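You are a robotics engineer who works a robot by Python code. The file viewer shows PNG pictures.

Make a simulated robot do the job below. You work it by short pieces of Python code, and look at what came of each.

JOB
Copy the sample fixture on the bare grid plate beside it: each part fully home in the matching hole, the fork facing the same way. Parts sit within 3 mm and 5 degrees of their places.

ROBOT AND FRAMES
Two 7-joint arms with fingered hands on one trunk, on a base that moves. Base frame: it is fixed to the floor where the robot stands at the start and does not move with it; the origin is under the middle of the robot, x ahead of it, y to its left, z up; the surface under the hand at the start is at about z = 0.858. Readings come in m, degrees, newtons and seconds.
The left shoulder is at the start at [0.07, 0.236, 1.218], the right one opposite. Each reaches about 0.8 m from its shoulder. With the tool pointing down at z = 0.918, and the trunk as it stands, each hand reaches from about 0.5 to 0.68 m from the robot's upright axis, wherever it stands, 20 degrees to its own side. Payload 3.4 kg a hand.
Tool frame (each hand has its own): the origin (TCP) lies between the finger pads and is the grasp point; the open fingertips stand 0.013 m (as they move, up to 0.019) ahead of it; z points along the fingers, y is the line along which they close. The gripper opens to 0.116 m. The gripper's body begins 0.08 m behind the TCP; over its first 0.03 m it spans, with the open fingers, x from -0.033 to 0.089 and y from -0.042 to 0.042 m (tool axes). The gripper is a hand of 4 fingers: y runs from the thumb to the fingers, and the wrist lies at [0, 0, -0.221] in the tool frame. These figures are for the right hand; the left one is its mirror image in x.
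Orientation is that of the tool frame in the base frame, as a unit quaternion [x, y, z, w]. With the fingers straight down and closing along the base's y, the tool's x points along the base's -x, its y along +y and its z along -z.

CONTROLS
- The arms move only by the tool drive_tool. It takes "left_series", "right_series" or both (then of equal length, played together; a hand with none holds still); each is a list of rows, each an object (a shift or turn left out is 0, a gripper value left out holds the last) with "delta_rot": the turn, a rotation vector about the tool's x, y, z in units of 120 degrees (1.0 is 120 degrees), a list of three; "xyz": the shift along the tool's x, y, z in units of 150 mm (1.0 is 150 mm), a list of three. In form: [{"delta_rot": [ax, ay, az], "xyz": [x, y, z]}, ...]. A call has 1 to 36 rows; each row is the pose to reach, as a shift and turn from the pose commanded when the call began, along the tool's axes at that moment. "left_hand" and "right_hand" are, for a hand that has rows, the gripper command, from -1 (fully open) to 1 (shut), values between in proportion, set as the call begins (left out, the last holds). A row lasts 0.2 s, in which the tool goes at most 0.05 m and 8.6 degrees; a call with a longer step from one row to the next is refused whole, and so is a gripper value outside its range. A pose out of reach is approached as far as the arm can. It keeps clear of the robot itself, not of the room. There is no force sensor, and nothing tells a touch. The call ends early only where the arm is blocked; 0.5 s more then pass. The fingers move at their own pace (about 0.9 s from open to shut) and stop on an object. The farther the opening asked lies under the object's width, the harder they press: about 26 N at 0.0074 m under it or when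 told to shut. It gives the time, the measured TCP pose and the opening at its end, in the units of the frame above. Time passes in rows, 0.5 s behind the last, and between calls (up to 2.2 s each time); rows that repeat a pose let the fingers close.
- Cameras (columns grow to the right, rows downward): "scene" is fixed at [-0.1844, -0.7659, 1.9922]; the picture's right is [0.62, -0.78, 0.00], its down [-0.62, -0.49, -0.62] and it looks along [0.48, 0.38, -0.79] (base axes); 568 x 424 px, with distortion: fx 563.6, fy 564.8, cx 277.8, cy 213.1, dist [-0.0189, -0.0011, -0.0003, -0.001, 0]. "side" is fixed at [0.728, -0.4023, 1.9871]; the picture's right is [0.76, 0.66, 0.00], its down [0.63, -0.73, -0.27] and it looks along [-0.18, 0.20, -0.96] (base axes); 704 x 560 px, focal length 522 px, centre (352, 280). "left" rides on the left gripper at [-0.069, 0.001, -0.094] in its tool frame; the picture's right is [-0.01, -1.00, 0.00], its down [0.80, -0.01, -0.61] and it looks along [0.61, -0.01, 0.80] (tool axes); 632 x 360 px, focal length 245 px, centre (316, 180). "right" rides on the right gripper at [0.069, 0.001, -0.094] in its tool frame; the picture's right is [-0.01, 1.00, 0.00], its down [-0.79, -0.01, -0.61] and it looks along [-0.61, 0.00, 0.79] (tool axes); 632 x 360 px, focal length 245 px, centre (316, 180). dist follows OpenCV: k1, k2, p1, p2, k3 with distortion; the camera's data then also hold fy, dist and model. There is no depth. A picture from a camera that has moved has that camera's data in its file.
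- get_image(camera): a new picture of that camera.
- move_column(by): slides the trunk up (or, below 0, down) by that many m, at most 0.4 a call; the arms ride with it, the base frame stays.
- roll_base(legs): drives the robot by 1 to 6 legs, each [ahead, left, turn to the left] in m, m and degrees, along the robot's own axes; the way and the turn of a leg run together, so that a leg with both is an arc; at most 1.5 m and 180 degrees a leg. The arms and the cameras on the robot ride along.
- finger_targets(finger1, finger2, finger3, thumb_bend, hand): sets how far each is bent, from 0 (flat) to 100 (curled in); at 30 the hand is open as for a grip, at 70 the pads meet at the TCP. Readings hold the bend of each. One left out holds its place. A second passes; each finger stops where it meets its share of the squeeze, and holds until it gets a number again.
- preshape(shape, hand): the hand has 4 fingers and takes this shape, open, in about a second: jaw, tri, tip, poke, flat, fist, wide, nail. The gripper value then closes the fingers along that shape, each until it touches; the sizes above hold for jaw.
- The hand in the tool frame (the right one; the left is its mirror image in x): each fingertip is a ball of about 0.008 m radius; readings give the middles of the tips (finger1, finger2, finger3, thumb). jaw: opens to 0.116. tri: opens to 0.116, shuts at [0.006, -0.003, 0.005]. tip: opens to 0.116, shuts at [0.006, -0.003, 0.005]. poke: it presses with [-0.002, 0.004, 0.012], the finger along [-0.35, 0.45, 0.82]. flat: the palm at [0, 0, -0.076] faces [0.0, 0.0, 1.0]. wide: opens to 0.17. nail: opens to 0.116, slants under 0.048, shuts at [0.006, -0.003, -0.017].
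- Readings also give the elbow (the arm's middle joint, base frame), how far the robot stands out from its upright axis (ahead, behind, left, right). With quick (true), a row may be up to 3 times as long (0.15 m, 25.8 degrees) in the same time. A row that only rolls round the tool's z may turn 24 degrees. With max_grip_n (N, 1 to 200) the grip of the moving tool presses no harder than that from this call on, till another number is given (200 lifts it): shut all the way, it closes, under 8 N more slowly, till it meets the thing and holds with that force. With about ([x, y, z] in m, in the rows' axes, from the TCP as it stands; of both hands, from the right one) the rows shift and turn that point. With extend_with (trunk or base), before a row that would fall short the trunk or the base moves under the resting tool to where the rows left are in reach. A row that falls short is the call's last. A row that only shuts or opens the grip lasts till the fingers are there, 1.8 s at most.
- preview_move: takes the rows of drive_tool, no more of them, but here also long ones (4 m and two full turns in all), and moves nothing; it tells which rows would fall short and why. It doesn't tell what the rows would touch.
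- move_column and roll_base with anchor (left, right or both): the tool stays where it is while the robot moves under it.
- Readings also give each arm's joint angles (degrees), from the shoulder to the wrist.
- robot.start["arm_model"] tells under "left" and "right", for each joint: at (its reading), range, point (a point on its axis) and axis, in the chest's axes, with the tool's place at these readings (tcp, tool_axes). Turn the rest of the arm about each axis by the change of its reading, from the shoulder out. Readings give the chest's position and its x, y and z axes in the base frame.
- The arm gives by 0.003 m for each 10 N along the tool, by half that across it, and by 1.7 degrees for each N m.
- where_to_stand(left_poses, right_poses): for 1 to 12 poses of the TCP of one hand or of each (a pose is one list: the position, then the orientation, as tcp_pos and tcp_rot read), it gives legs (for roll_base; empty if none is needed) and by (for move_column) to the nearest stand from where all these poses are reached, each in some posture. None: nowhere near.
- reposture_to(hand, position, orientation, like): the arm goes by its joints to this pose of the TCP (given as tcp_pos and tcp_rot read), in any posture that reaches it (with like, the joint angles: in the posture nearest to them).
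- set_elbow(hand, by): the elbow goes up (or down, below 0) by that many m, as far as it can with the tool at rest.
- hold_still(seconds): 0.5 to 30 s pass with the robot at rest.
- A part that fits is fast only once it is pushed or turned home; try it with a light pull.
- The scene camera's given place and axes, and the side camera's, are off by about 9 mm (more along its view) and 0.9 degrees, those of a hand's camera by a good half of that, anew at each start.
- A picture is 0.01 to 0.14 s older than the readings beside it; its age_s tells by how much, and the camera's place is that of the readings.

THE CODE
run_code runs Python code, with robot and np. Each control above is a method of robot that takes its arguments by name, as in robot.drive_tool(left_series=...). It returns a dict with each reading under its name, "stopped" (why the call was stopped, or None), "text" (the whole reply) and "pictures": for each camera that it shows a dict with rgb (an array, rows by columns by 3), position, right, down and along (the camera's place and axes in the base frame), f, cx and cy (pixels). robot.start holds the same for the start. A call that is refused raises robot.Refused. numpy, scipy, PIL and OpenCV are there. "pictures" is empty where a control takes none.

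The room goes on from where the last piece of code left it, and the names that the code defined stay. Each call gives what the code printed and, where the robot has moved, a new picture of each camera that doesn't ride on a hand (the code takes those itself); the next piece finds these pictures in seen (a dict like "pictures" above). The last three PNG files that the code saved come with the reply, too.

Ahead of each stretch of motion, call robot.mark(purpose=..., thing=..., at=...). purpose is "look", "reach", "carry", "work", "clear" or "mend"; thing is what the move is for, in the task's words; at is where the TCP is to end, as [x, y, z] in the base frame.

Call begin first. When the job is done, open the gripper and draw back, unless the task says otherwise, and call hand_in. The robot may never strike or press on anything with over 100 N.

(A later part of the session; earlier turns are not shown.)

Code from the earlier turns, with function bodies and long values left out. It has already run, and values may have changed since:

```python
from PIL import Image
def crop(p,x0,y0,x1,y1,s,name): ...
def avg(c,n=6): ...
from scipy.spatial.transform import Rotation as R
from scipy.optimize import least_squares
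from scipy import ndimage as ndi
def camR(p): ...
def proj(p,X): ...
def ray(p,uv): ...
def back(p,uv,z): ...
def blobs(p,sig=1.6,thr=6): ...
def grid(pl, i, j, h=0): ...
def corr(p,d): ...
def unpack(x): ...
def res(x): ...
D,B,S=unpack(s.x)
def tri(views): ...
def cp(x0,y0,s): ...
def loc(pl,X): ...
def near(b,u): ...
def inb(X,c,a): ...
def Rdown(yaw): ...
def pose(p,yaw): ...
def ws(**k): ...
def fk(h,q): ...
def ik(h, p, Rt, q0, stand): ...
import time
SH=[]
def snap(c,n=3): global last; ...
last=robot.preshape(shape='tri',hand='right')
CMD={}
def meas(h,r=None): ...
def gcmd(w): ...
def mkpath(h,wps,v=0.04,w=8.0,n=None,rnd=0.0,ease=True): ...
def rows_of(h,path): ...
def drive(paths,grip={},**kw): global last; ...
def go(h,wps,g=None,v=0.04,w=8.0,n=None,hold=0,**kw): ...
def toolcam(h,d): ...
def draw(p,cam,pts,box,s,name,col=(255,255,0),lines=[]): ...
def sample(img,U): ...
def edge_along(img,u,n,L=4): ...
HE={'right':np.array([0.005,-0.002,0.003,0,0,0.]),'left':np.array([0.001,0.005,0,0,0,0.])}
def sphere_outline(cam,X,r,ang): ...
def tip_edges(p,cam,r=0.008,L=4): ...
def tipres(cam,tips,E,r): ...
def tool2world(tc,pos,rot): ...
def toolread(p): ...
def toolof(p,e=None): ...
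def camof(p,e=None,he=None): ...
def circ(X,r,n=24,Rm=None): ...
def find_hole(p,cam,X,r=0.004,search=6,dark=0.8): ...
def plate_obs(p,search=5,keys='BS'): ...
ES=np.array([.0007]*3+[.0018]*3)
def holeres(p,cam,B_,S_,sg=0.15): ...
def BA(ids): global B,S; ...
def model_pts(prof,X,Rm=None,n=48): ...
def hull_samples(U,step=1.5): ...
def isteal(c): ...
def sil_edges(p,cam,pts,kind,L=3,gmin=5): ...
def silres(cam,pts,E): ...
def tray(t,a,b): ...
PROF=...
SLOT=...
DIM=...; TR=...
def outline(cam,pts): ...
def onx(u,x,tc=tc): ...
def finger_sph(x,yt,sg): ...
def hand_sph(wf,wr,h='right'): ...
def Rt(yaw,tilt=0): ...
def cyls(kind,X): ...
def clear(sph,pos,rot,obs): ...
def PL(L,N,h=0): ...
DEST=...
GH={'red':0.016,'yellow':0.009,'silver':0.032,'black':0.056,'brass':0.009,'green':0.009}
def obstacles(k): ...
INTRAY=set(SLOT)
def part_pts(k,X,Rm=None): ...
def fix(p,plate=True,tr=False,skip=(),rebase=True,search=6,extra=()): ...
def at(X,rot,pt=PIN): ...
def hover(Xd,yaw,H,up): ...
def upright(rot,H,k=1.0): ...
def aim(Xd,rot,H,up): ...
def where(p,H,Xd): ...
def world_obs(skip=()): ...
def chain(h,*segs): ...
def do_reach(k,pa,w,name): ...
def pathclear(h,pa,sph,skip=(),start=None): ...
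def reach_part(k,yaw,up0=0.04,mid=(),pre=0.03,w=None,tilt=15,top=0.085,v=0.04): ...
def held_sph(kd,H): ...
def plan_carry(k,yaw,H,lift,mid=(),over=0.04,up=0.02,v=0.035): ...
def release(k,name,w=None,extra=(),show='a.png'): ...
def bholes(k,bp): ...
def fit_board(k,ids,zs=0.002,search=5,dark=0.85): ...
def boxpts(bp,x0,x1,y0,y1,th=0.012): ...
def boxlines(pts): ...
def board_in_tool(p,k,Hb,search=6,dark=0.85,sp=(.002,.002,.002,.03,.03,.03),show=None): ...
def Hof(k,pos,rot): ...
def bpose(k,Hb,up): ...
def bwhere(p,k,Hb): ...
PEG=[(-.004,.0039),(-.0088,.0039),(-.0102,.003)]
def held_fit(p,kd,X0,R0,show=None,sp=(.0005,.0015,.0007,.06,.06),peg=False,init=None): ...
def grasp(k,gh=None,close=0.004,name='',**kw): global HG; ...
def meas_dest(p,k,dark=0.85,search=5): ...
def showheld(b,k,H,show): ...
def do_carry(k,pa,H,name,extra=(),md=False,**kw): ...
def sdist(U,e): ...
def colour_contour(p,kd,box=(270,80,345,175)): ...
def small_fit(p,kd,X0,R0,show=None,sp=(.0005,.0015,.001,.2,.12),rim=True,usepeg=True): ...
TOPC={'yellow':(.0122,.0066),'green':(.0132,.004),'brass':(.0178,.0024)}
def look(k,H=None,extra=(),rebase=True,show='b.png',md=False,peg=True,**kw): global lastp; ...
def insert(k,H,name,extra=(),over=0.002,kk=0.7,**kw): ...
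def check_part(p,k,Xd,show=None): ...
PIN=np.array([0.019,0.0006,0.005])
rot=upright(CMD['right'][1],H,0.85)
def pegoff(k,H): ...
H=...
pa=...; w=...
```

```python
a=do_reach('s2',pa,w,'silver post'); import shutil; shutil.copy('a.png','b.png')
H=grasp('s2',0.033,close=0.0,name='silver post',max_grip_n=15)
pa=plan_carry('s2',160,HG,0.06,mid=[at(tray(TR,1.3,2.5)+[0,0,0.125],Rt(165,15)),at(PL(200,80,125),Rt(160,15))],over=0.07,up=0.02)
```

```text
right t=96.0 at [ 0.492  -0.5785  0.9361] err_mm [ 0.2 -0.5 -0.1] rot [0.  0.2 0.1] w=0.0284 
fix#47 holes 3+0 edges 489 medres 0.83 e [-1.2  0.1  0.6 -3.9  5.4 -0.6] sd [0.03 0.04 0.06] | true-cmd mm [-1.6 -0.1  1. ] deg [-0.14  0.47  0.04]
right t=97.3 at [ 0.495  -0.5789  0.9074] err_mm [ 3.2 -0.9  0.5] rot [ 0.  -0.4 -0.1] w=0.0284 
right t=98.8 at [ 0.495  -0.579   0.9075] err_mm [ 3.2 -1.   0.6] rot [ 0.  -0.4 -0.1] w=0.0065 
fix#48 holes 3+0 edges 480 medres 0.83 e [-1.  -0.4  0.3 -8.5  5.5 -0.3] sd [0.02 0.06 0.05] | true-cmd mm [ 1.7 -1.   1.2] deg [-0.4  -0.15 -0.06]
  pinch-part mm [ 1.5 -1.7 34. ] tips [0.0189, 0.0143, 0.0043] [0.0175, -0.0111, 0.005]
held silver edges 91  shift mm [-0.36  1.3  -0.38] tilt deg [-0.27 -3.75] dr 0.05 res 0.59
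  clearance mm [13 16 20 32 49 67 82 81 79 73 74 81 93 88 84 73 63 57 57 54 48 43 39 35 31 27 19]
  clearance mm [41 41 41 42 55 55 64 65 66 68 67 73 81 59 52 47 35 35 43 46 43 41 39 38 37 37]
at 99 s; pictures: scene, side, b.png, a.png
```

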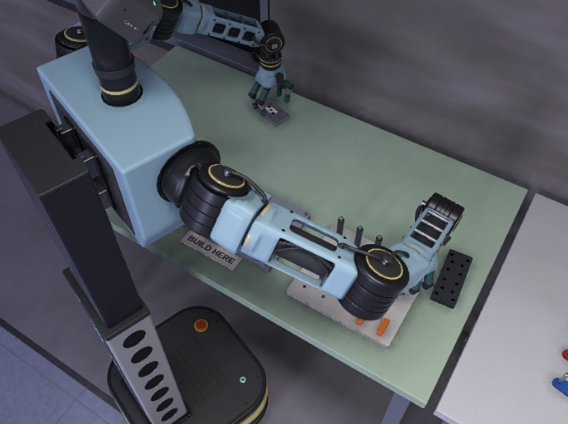

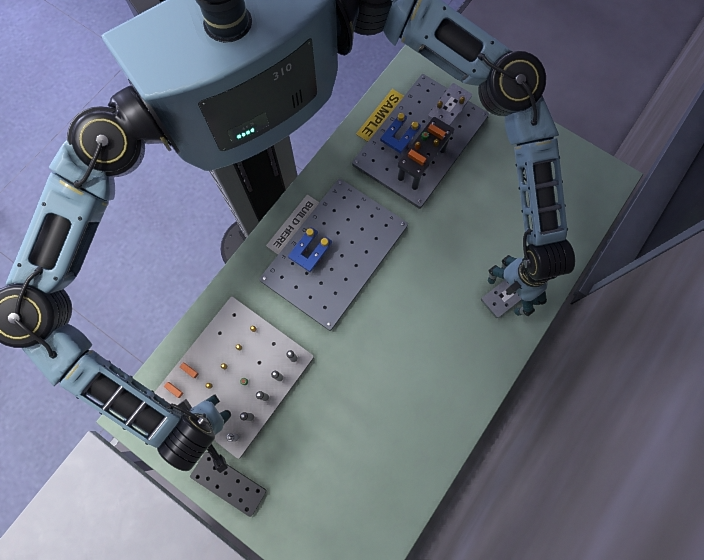

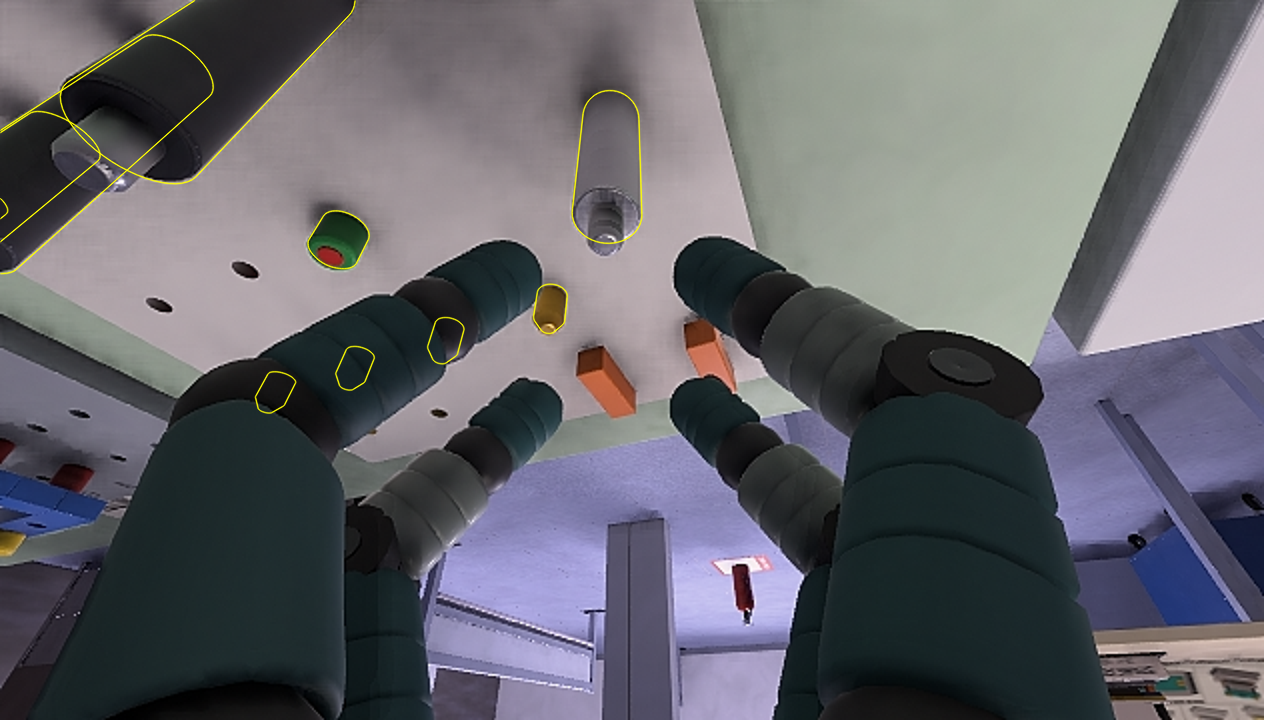

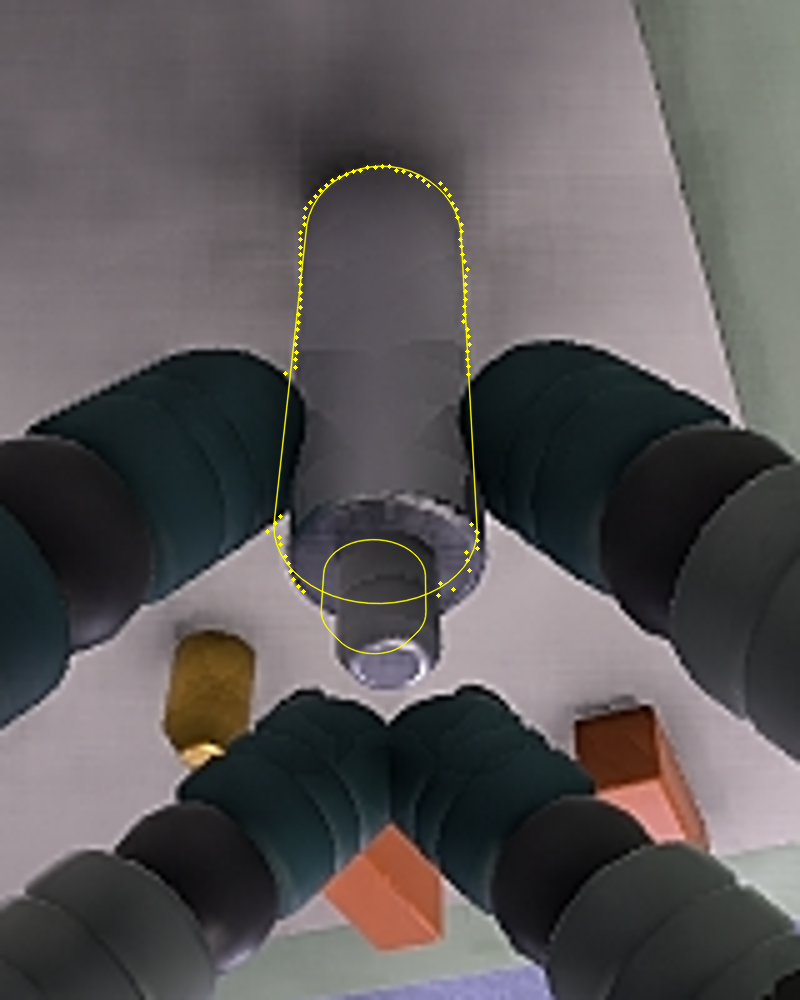

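```python
from scipy.optimize import differential_evolution, minimize
def post_curves(cam,kd,X,Rm):
    # returns image points and normals of the visible outline of a post
    r,hh=DIM[kd]; cl=Rm.T@(cam['position']-X); a0=np.arctan2(cl[1],cl[0]); dd=np.hypot(cl[0],cl[1]); P1=[];P2=[]
    def arc(z,rr,lo,hi,n):
        a=a0+np.radians(np.linspace(lo,hi,n)); P1.append(np.c_[rr*np.cos(a),rr*np.sin(a),z+0*a]); a=a+0.02; P2.append(np.c_[rr*np.cos(a),rr*np.sin(a),z+0*a])
    def sides(rr,zs):
        for sg in(1,-1):
            a=a0+sg*np.arccos(rr/dd); q=np.c_[rr*np.cos(a)+0*zs,rr*np.sin(a)+0*zs,zs]; P1.append(q); P2.append(q+[0,0,.0003])
    arc(0.0003,r,-75,75,18); sides(r,np.linspace(0.002,GH[kd]-0.007,10))
    arc(hh,r-.0002,95,135,6); arc(hh,r-.0002,-135,-95,6); arc(hh+.0002,r-.0004,-55,55,8)
    sides(0.0039,np.linspace(hh+.005,hh+.0085,3)); arc(hh+.0102,.003,130,230,8); arc(hh+.0104,.0028,-60,60,6)
    U=proj(cam,X+np.concatenate(P1)@Rm.T); T=proj(cam,X+np.concatenate(P2)@Rm.T)-U; T/=np.linalg.norm(T,axis=1)[:,None]
    return U,np.c_[T[:,1],-T[:,0]]
def post_search(p,kd,X0,R0,rng=(.0025,.004,.0015,.12,.12)):
    cam=toolcam('right',HE['right']); g=R0.inv().apply(PIN-X0)[2]; M0=R0.as_matrix()
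    img=np.log(p['rgb'].astype(float)+12)
    def mp(x):
        M=M0@R.from_rotvec([x[3],x[4],0]).as_matrix(); return X0+M0@(np.array([0,0,g])+x[:3])-M[:,2]*g,M
    def mk(sg):
        G=np.concatenate([ndi.gaussian_filter(img,(sg,sg,0),order=(0,1,0)),ndi.gaussian_filter(img,(sg,sg,0),order=(1,0,0))],2).astype(np.float32)*sg
        def f(x):
            U,N=post_curves(cam,kd,*mp(x)); u=U.astype(np.float32)
            i=np.floor(U).astype(int); i[:,0]=np.clip(i[:,0],0,630); i[:,1]=np.clip(i[:,1],0,358); fr=U-i
            v=(G[i[:,1],i[:,0]]*(1-fr[:,:1])+G[i[:,1],i[:,0]+1]*fr[:,:1])*(1-fr[:,1:])+(G[i[:,1]+1,i[:,0]]*(1-fr[:,:1])+G[i[:,1]+1,i[:,0]+1]*fr[:,:1])*fr[:,1:]
            m=np.linalg.norm(v[:,:3]*N[:,:1]+v[:,3:]*N[:,1:],axis=1)
            return -np.log1p(m/0.05).sum()+0.5*((x[0]/.001)**2+(x[2]/.0006)**2)*0.6
        return f
    s=differential_evolution(mk(1.0),[(-a,a) for a in rng],popsize=14,maxiter=45,tol=1e-4,seed=1,polish=False)
    s=minimize(lambda y,f=mk(0.7):f(y*np.array(rng)),s.x/rng,method='Nelder-Mead',options=dict(xatol=1e-3,fatol=1e-3,maxfev=500,initial_simplex=np.r_[[s.x/rng],s.x/rng+0.08*np.eye(5)]))
    x=s.x*rng; X,M=mp(x); print('search',kd,'shift mm',(x[:3]*1000).round(2),'tilt deg',np.degrees(x[3:]).round(2),'score',round(-s.fun,1))
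    return X,R.from_matrix(M)
def showpost(b,kd,H,show,Xd=None):
    cam=toolcam('right',HE['right']); pos,rot=toolof(b); box=(255,35,355,200); s=6
    q=dict(b); g=b['rgb'].astype(float); q['rgb']=(255*np.clip(g/np.percentile(g[box[1]:box[3],box[0]:box[2]],99),0,1)**0.7).astype(np.uint8)
    L=[outline(cam,model_pts(PEG,*H))]+([rot.inv().apply(circ(Xd,.0043,40)[np.r_[0:40,0]]-pos)] if Xd is not None else [])
    im=draw(q,cam,post_curves(cam,kd,H[0],H[1].as_matrix())[0],box,s,None,col=(255,0,0),lines=L)
    Image.fromarray(np.hstack([im,draw(q,cam,[],box,s,None)])).save(show)
t0=time.time(); H=post_search(SH[48],'silver',*HG); print(time.time()-t0); showpost(SH[48],'silver',H,'a.png'); where(SH[48],H,tray(TR,2,4))
```

```text
search silver shift mm [0.58 1.98 1.31] tilt deg [-1.54  0.03] score 118.5
2.867107391357422
  base-dest mm [-0.82 -0.88  1.32] peg xy [-0.76 -0.68] axis deg [-0.43 -1.48]
at 99 s; pictures: a.png
```

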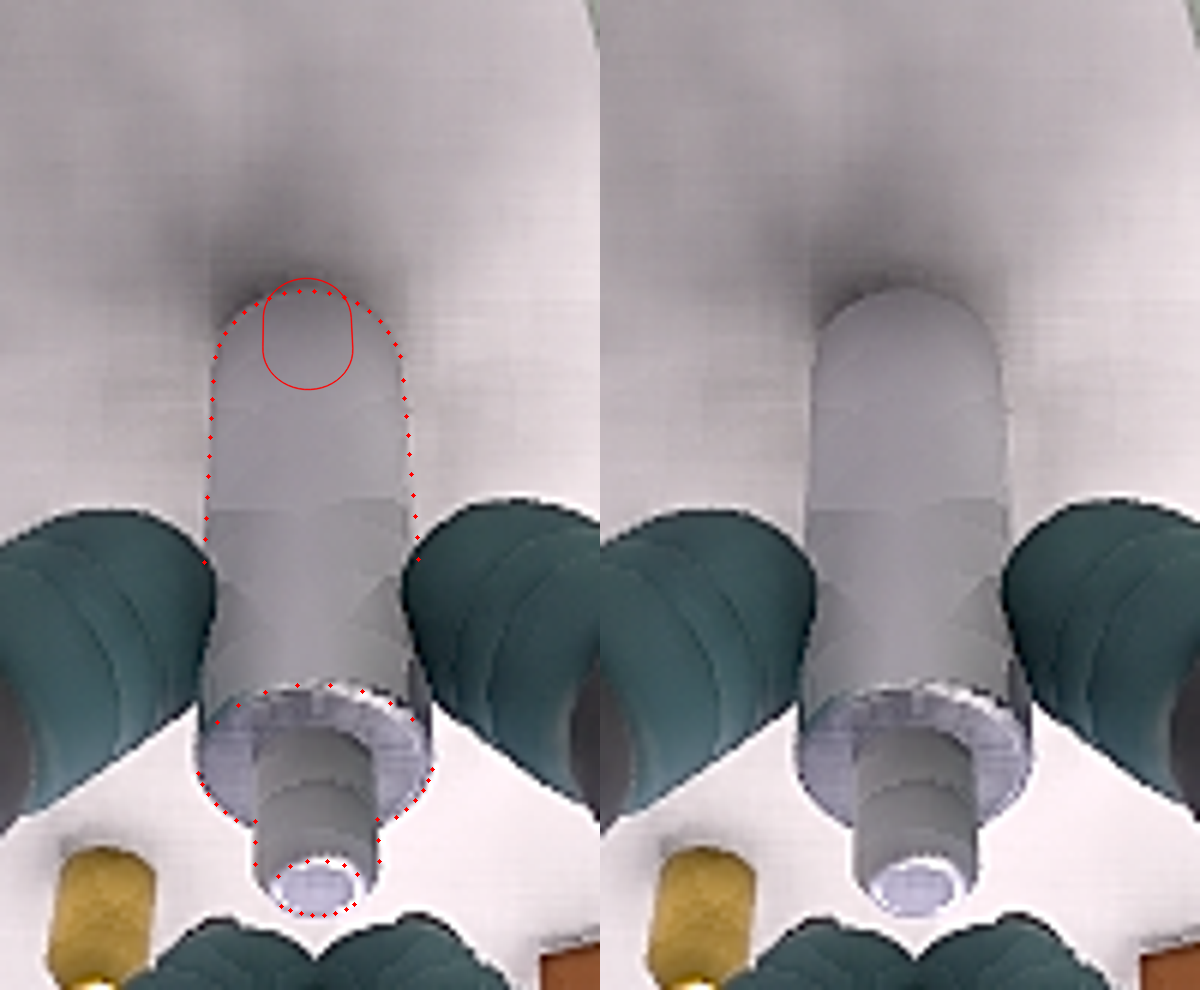

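```python
def fix(p,plate=True,tr=False,skip=(),rebase=True,search=6,extra=()):
    h=p['cam']; p['e']=np.zeros(6); p['holes']=[]; E=[]; XH=[]
    extra=list(extra)+([tray(TR,*SLOT[k][1:]) for k in SLOT if k not in INTRAY and k not in skip] if tr else [])
    for it,(se,L) in enumerate([(search,4),(2,2.5),(1,1.5)]):
        cam=camof(p)
        if plate: p['holes']=plate_obs(p,se,'B')
        XH=[(X,f[0]) for X in extra for f in [find_hole(p,cam,X,search=se)] if f]
        if tr:
            E=[]
            for k in INTRAY-set(skip):
                pts=part_pts(k,tray(TR,*SLOT[k][1:])); dz=((pts-cam['position'])@cam['along']).min()
                if dz<0.06: continue
                u=proj(cam,pts)
                if u[:,0].max()<0 or u[:,0].min()>632 or u[:,1].max()<0 or u[:,1].min()>360: continue
                ee=sil_edges(p,cam,pts,SLOT[k][0],L)
                if len(ee[0])>12: E.append((pts,ee,min(1,np.sqrt(10/len(ee[0])))/np.hypot(0.35,0.0002*245/dz)))
        cs=4 if it==0 else 2
        rb=lambda r:np.sign(r)*np.sqrt(np.log1p((r/cs)**2))*cs
        def f(e):
            c=camof(p,e)
            return np.concatenate([rb(holeres(p,c,B,S))]+[rb((proj(c,X)[0]-u)/0.3) for X,u in XH]+[rb(silres(c,pts,ee)/0.4)*0.4*w for pts,ee,w in E]+[e/ES])
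        s=least_squares(f,p['e'],x_scale=.001); p['e']=s.x
    sd=np.sqrt(np.diag(np.linalg.inv(s.jac.T@s.jac)))
    pos,rot=toolof(p)
    print(f"fix#{p['id']} holes {len(p['holes'])}+{len(XH)} parts {len(E)} medres {np.median(np.abs(s.fun)):.2f} e {(p['e']*1000).round(1)} sd {(sd[:3]*1000).round(2)} | true-cmd mm {((pos-CMD[h][0])*1000).round(1)} deg {(rot*CMD[h][1].inv()).as_rotvec(degrees=True).round(2)}")
    if rebase: CMD[h]=(pos,rot)
    return pos,rot
fix(SH[48],tr=True,skip=['s2'],rebase=False); where(SH[48],H,tray(TR,2,4))
HG=(H[0],HG[1])
def look(k,H=None,extra=(),rebase=True,show='b.png',md=False,peg=True,**kw):
    global lastp
    b=snap('right'); fix(b,extra=extra,rebase=rebase); lastp=b; kd=SLOT[k][0]
    if md: meas_dest(b,k)
    if kd in TOPC: H=small_fit(b,kd,*HG,show=show,usepeg=peg,**kw)
    else:
        H=post_search(b,kd,*HG)
        if show: showpost(b,kd,H,show,DEST[k])
    where(b,H,DEST[k]); return H
H=do_carry('s2',pa,H,'silver post')
```

```text
fix#48 holes 3+3 parts 4 medres 0.26 e [-0.8 -0.6 -0.3 -2.5 -1.1  2.4] sd [0.11 0.14 0.19] | true-cmd mm [ 1.9 -1.3  0.6] deg [-0.05 -0.53  0.09]
  base-dest mm [-0.36 -0.82  0.71] peg xy [-0.25 -0.57] axis deg [-0.8  -1.82]
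right t=105.2 at [ 0.4524 -0.0889  0.9276] err_mm [4.9 1.3 0. ] rot [ 0.  -0.3  0.1] w=0.0064 
fix#49 holes 7+0 parts 0 medres 0.31 e [-1.2  0.5 -0.9 -0.3 -1.1  0.7] sd [0.08 0.09 0.06] | true-cmd mm [ 3.2  1.4 -1. ] deg [-0.06 -0.44  0.14]
search silver shift mm [-0.17  0.79  1.01] tilt deg [-1.99 -0.15] score 132.4
  base-dest mm [ 2.8   0.82 21.45] peg xy [2.92 1.14] axis deg [-0.84 -2.27]
at 105 s; pictures: scene, side, b.png
```

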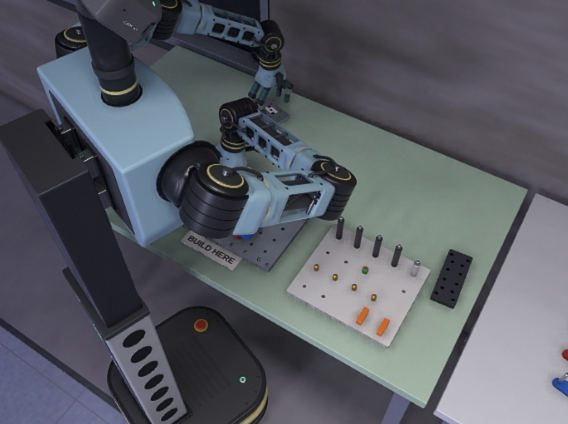

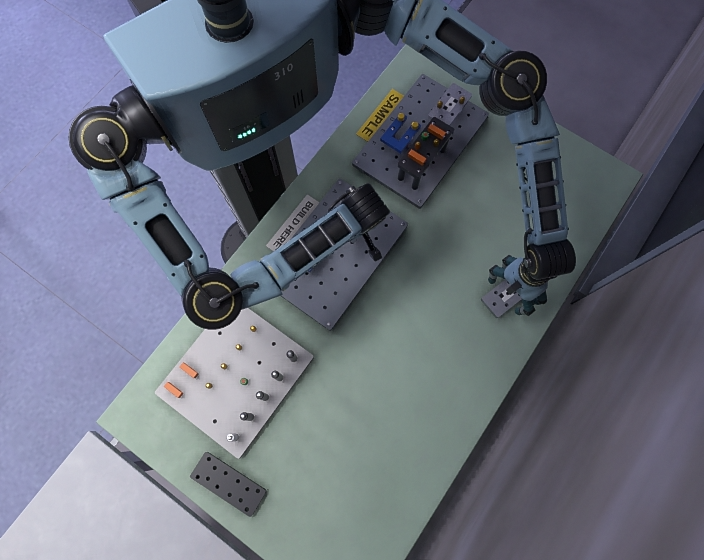

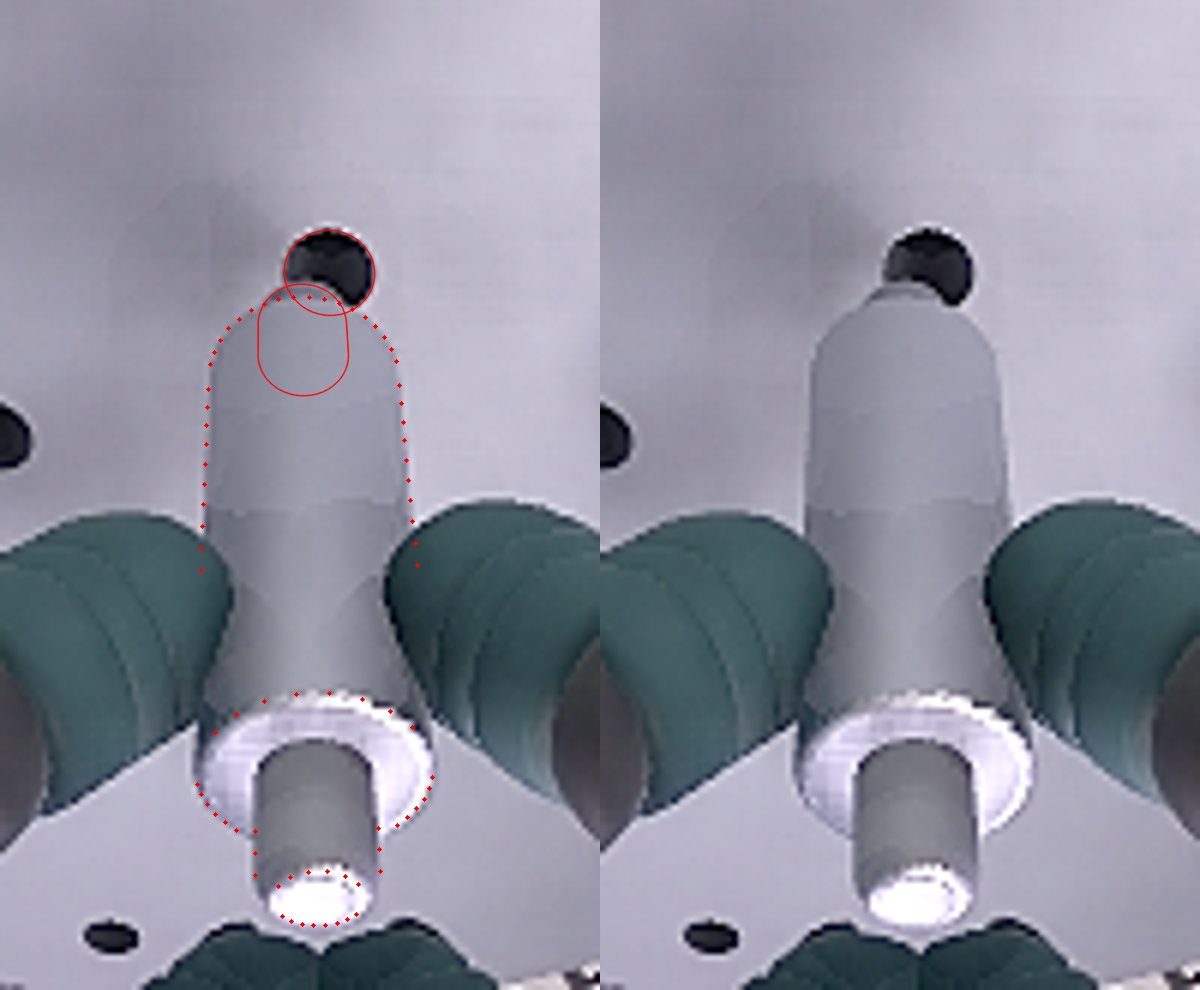

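```python
def lineup(k,H,kk=0.9,up=0.015,n=3,**kw):
    rot=upright(CMD['right'][1],H,kk); go('right',[aim(DEST[k],rot,H,up)],n=n); return look(k,rebase=False,**kw)
def insert_rel(k,H,name,over=0.002,gain=0.8,extra=(),**kw):
    # from the last look: take out the seen offset and go down
    pos,rot=toolof(lastp); tip=pos+rot.apply(H[0]+H[1].apply([0,0,-.008]))-DEST[k]; base=pos+rot.apply(H[0])-DEST[k]
    p0,r0=CMD['right']; d=np.r_[-tip[:2]*gain,0]
    robot.mark(purpose='work',thing=name,at=[float(v) for v in pos+d-[0,0,base[2]]])
    z=lambda u:(p0+d+[0,0,u-base[2]],r0)
    pa=chain('right',([z(min(0.012,base[2]-0.001))],dict(n=1)),([z(0.007)],dict(n=2)),([z(-over)],dict(n=3)))
    drive({'right':pa}); return look(k,H,extra,rebase=False,show='c.png',peg=False,**kw)
H=lineup('s2',H)
if pegoff('s2',H)<0.0025: H=insert_rel('s2',H,'silver post')
```

```text
right t=106.1 at [ 0.4487 -0.0884  0.9203] err_mm [ 0.3 -0.2  0.2] rot [ 0.3  0.4 -0. ] w=0.0064 
fix#50 holes 7+0 parts 0 medres 0.32 e [-0.4  0.5 -0.   0.1 -1.6  0.4] sd [0.07 0.08 0.06] | true-cmd mm [-0.4  0.1  0.5] deg [ 0.28  0.26 -0.06]
search silver shift mm [ 0.79  0.88 -0.06] tilt deg [-2.08  0.72] score 125.2
  base-dest mm [-1.09  0.38 14.34] peg xy [-0.99  0.42] axis deg [-0.68 -0.29]
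right t=108.0 at [ 0.4494 -0.0896  0.9058] err_mm [ 0.3 -1.1  2. ] rot [ 0.3  0.3 -0.1] w=0.0 
fix#51 holes 5+0 parts 0 medres 0.15 e [-0.9  1.1 -1.1 -0.3  0.5  0.3] sd [0.07 0.06 0.07] | true-cmd mm [-0.4 -0.1  0.5] deg [ 0.25  0.28 -0.05]
search silver shift mm [ 2.66 -3.87  0.11] tilt deg [ 4.6 -4.5] score 65.3
  base-dest mm [-4.54  2.36 -1.65] peg xy [-5.44  1.77] axis deg [6.49 4.22]
at 108 s; pictures: scene, side, b.png, c.png
```

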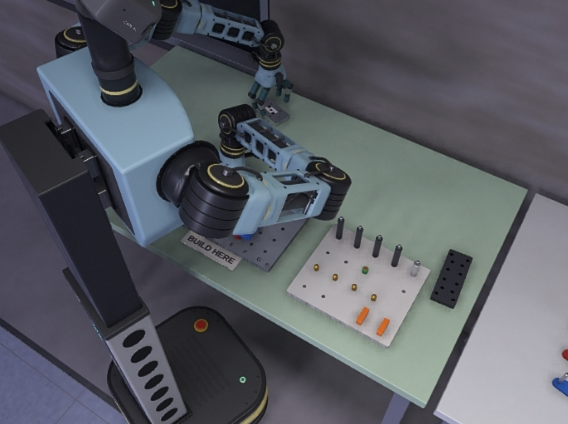

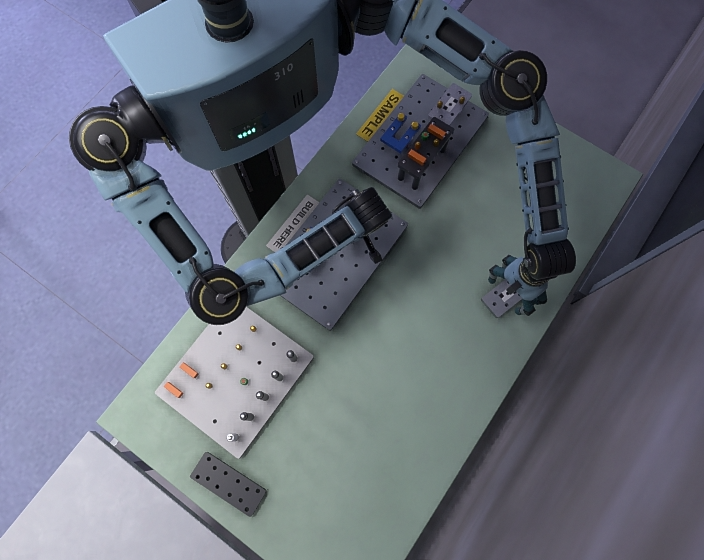

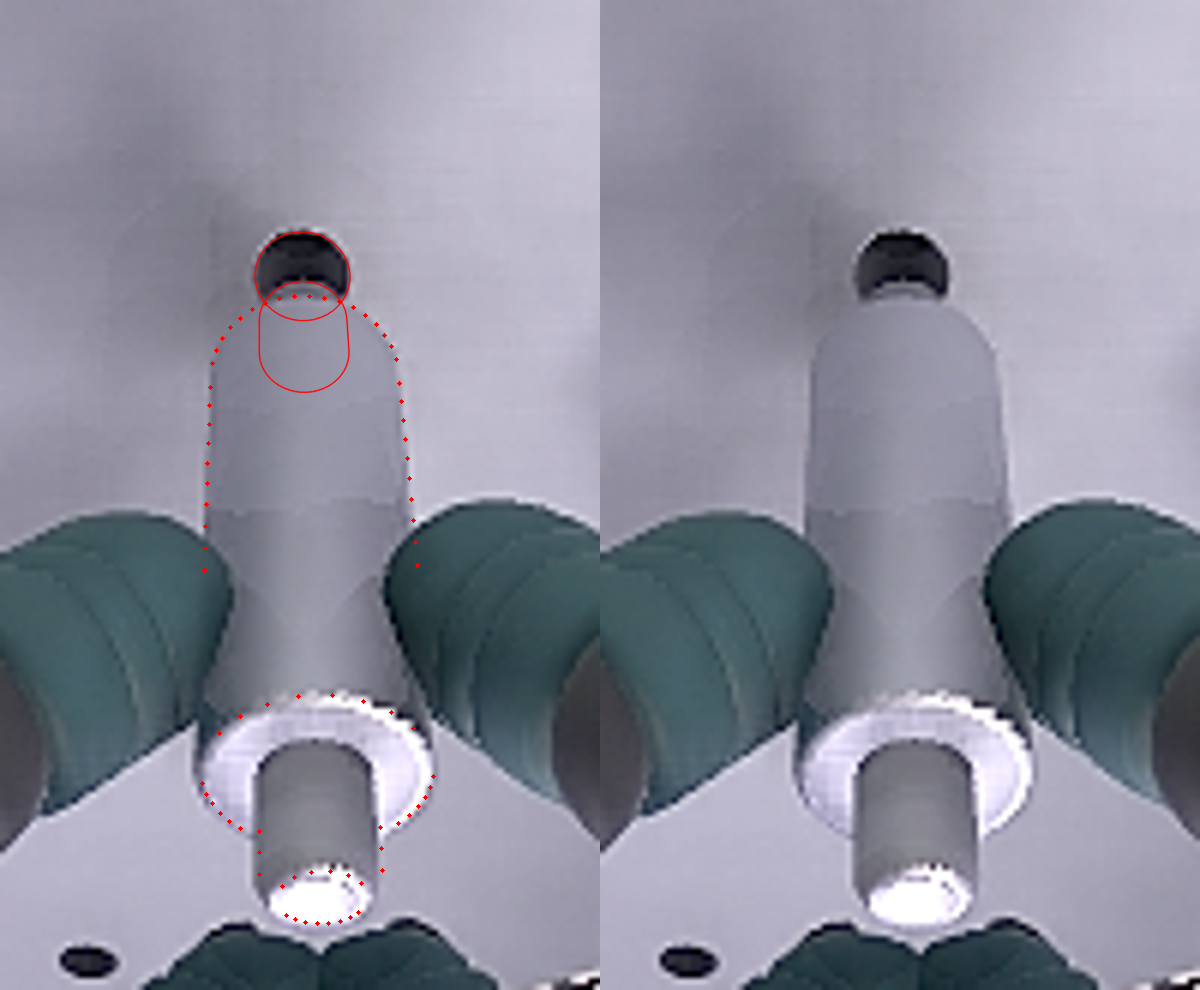

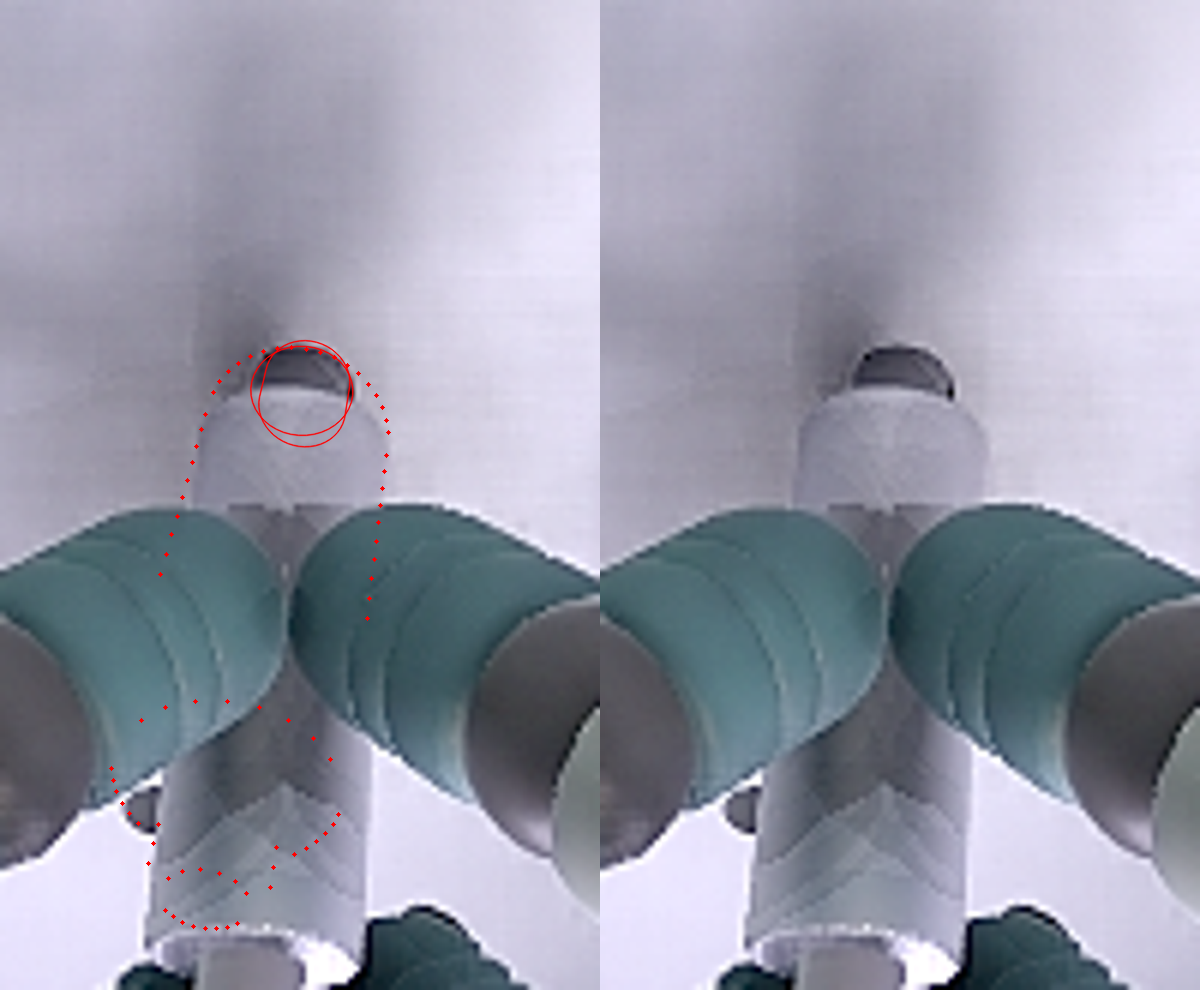

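```python
b=snap('right'); fix(b,rebase=False); lastp=b; print(last['right_fingertips'])
crop(b,156,40,466,320,4,'a.png'); crop(SH[51],156,40,466,320,4,'b.png')
```

```text
fix#52 holes 5+0 parts 0 medres 0.17 e [-0.9  1.1 -1.1  0.   0.4  0.2] sd [0.07 0.06 0.07] | true-cmd mm [-0.4 -0.1  0.5] deg [ 0.27  0.27 -0.06]
[[0.0182, 0.0074, 0.0041], [-0.0189, 0.0066, 0.0051], [-0.0188, -0.0071, 0.0047], [0.0191, -0.0076, 0.0046]]
at 108 s; pictures: a.png, b.png
```

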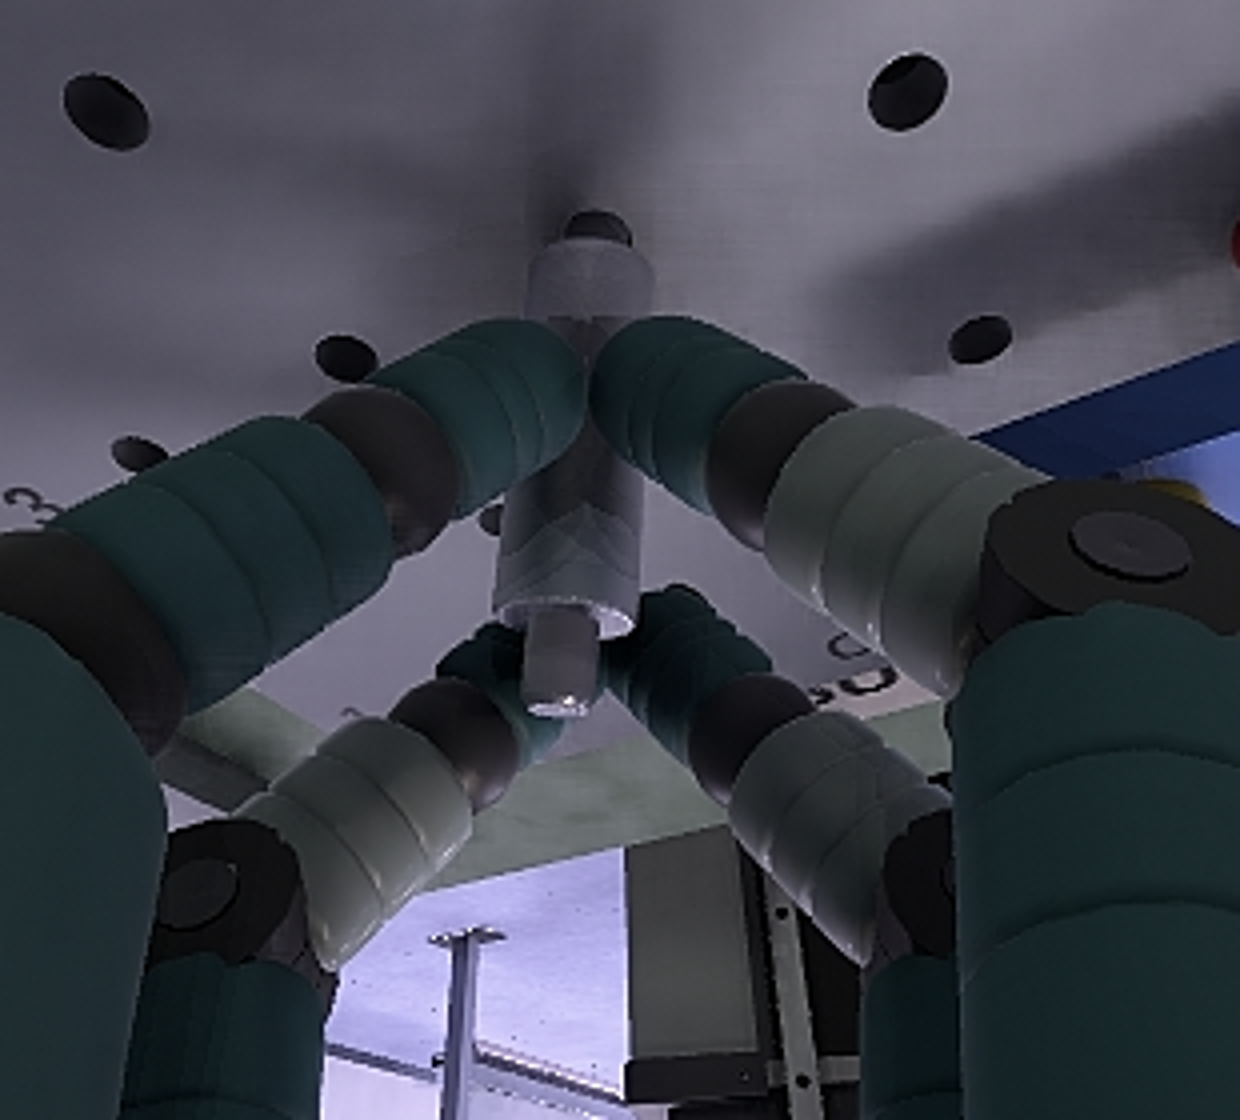

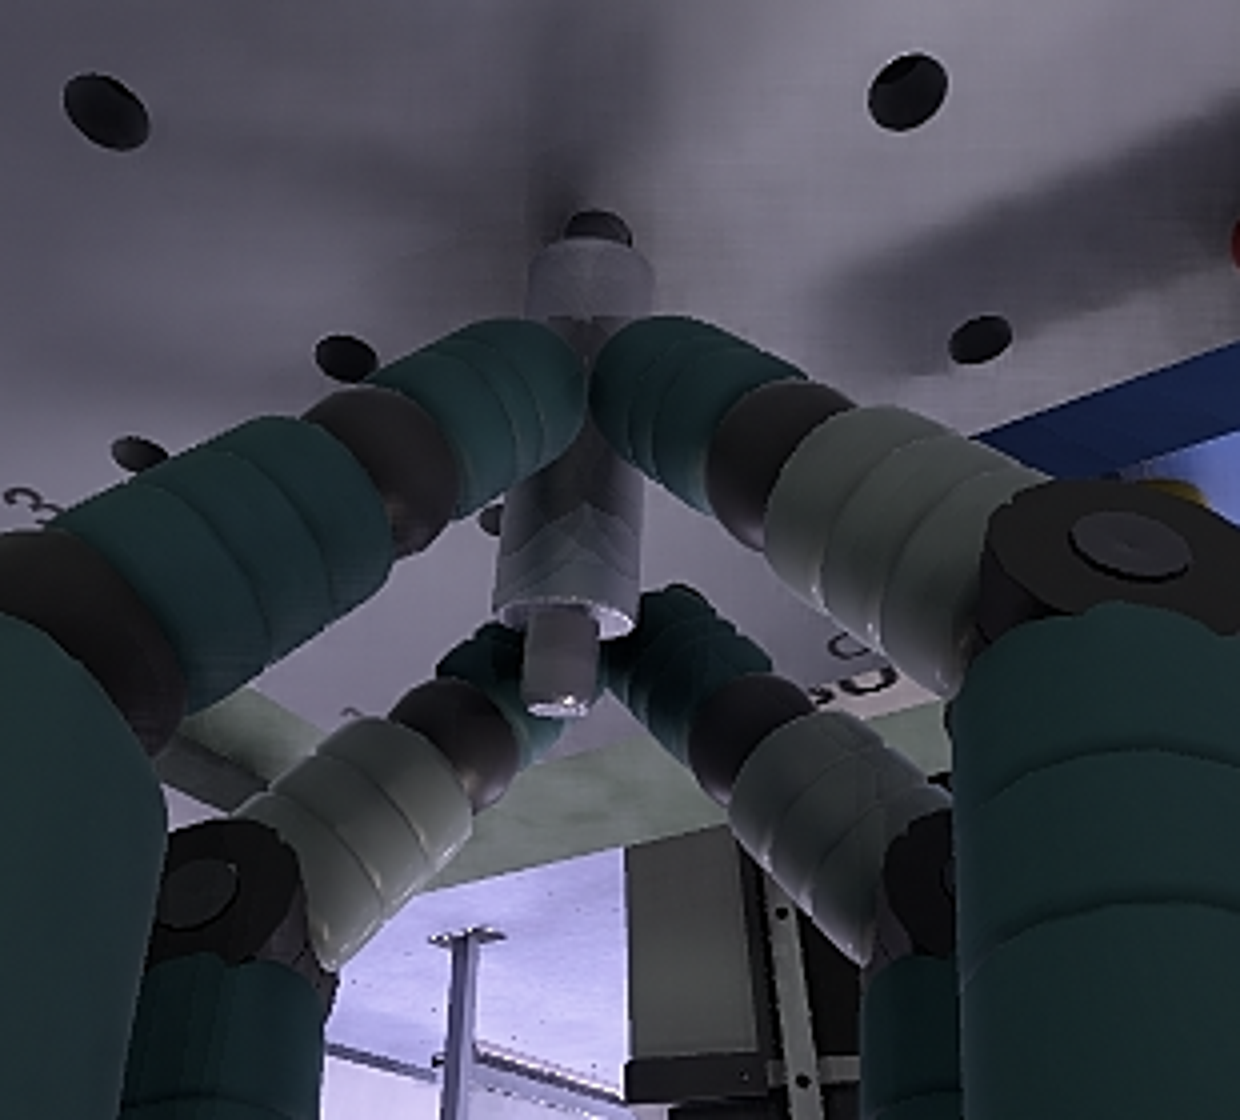

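```python
cam=camof(b); f=cp(156,40,4); Xd=DEST['s2']
man=[(0.0446,f(567,619)),(0.0548,f(556,708))]
def mpw(x):
    Rn=R.from_rotvec([x[3],x[4],0]); return Xd+x[:3],Rn
def rs(x):
    X,Rn=mpw(x); r=[proj(cam,X+Rn.apply([0,0,z]))[0]-u for z,u in man]
    U=proj(cam,model_pts(PROF['silver'](DIM['silver']),X,Rn))
    r.append(sdist(U,np.array([f(590,239),f(527,285),f(655,285),f(494,608),f(640,612),f(545,250),f(640,250)])))
    ax=Rn.apply([0,0,1]); q=X-ax*(X[2]-Xd[2])/ax[2]; r.append((q-Xd)[:2]/0.0005)
    return np.concatenate(r)
s=least_squares(rs,[-.002,0,.005,0,-.35],x_scale=.001); X,Rn=mpw(s.x); ax=Rn.apply([0,0,1])
print(s.x,s.fun.round(1),'axis',ax,np.degrees(np.arccos(ax[2])),'dir',np.degrees(np.arctan2(ax[1],ax[0])))
pos,rot=toolof(b); tips=pos+rot.apply(np.array(last['right_fingertips']))
for t in tips: d=t-X; print('tip',(t-Xd)*1000,'along',d@ax*1000,'dist',np.linalg.norm(d-ax*(d@ax))*1000)
draw(b,cam,[],(230,70,380,240),6,'a.png',lines=[outline(cam,model_pts(PROF['silver'](DIM['silver']),X,Rn)),outline(cam,model_pts(PEG,X,Rn)),outline(cam,model_pts([(.045,.0039),(.0535,.0039),(.0548,.003)],X,Rn))]);
```

```text
[-0.0016  0.0012  0.0049 -0.1941 -0.2563] [-0.3  0.1  0.6  0.9 -0.9  0.2 -0.6 -0.4  0.1 -0.8  0.2 -0.6  0.3] axis [-0.2519  0.1907  0.9488] 18.41784098455945 dir 142.86333451451998
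tip [-0.1748 -6.945  31.9994] along 23.803017683077655 dist 15.342057290982444
tip [-33.7514   6.3724  40.5616] along 42.923703679955906 dist 22.127288244910083
tip [-28.8971  19.1898  40.4617] along 44.0511517745132 dist 19.84679306593587
tip [ 5.6183  6.8758 30.7808] along 23.82386860386079 dist 13.675430934573392
at 108 s; pictures: a.png
```

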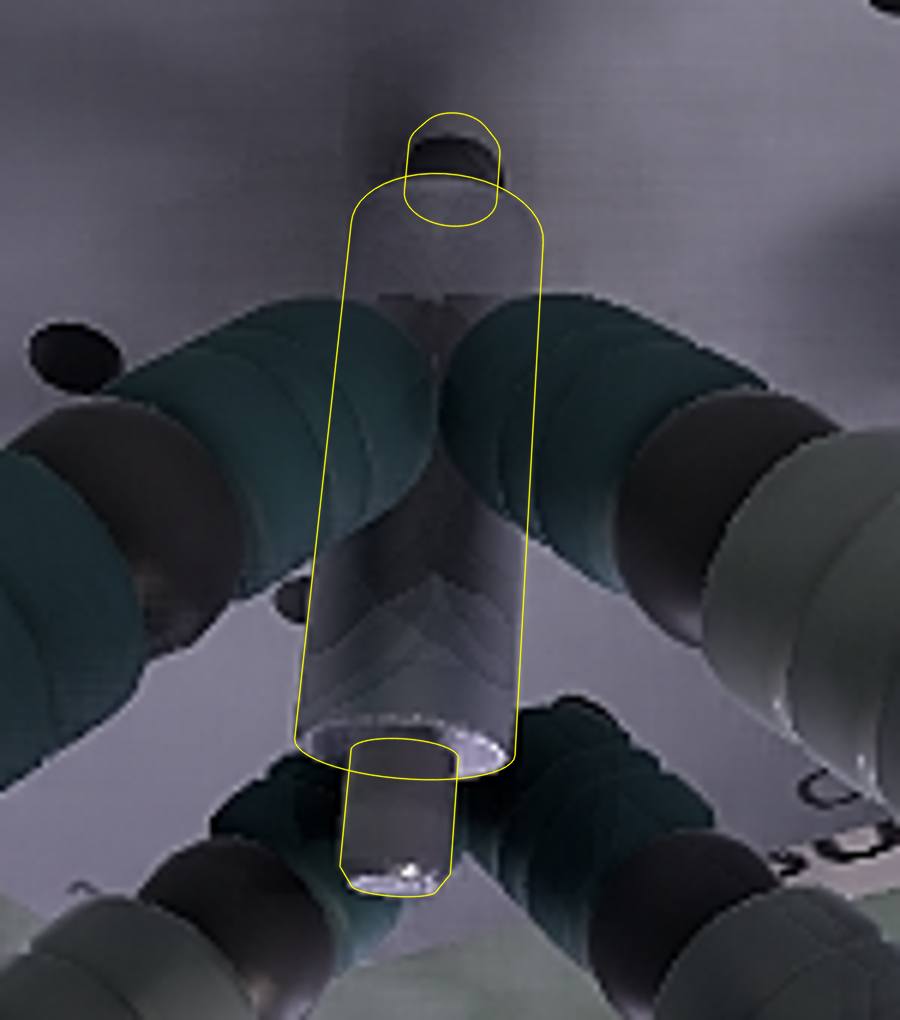

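```python
CMD['right']=toolof(b); p0,r0=CMD['right']
mid=(tips[1]+tips[2])/2-Xd; u=mid[:2]/np.linalg.norm(mid[:2]); d=np.r_[u*0.0148-mid[:2],-0.002]
robot.mark(purpose='mend',thing='silver post',at=[float(v) for v in p0+d])
go('right',[(p0+d,None)],v=0.004)
b=snap('right'); fix(b,rebase=False); lastp=b; cam=camof(b)
draw(b,cam,[],(200,70,420,300),4,'a.png',lines=[outline(cam,part_pts('s2',Xd))]);
```

```text
right t=110.0 at [ 0.467  -0.0964  0.904 ] err_mm [ 0.7 -0.6  1.7] rot [0.  0.  0.1] w=0.0 
fix#53 holes 10+0 parts 0 medres 0.49 e [-1.2  0.3 -0.9 -1.   1.   0.1] sd [0.05 0.04 0.05] | true-cmd mm [-0.4 -0.7  0.5] deg [-0.07  0.03  0.01]
at 110 s; pictures: scene, side, a.png
```

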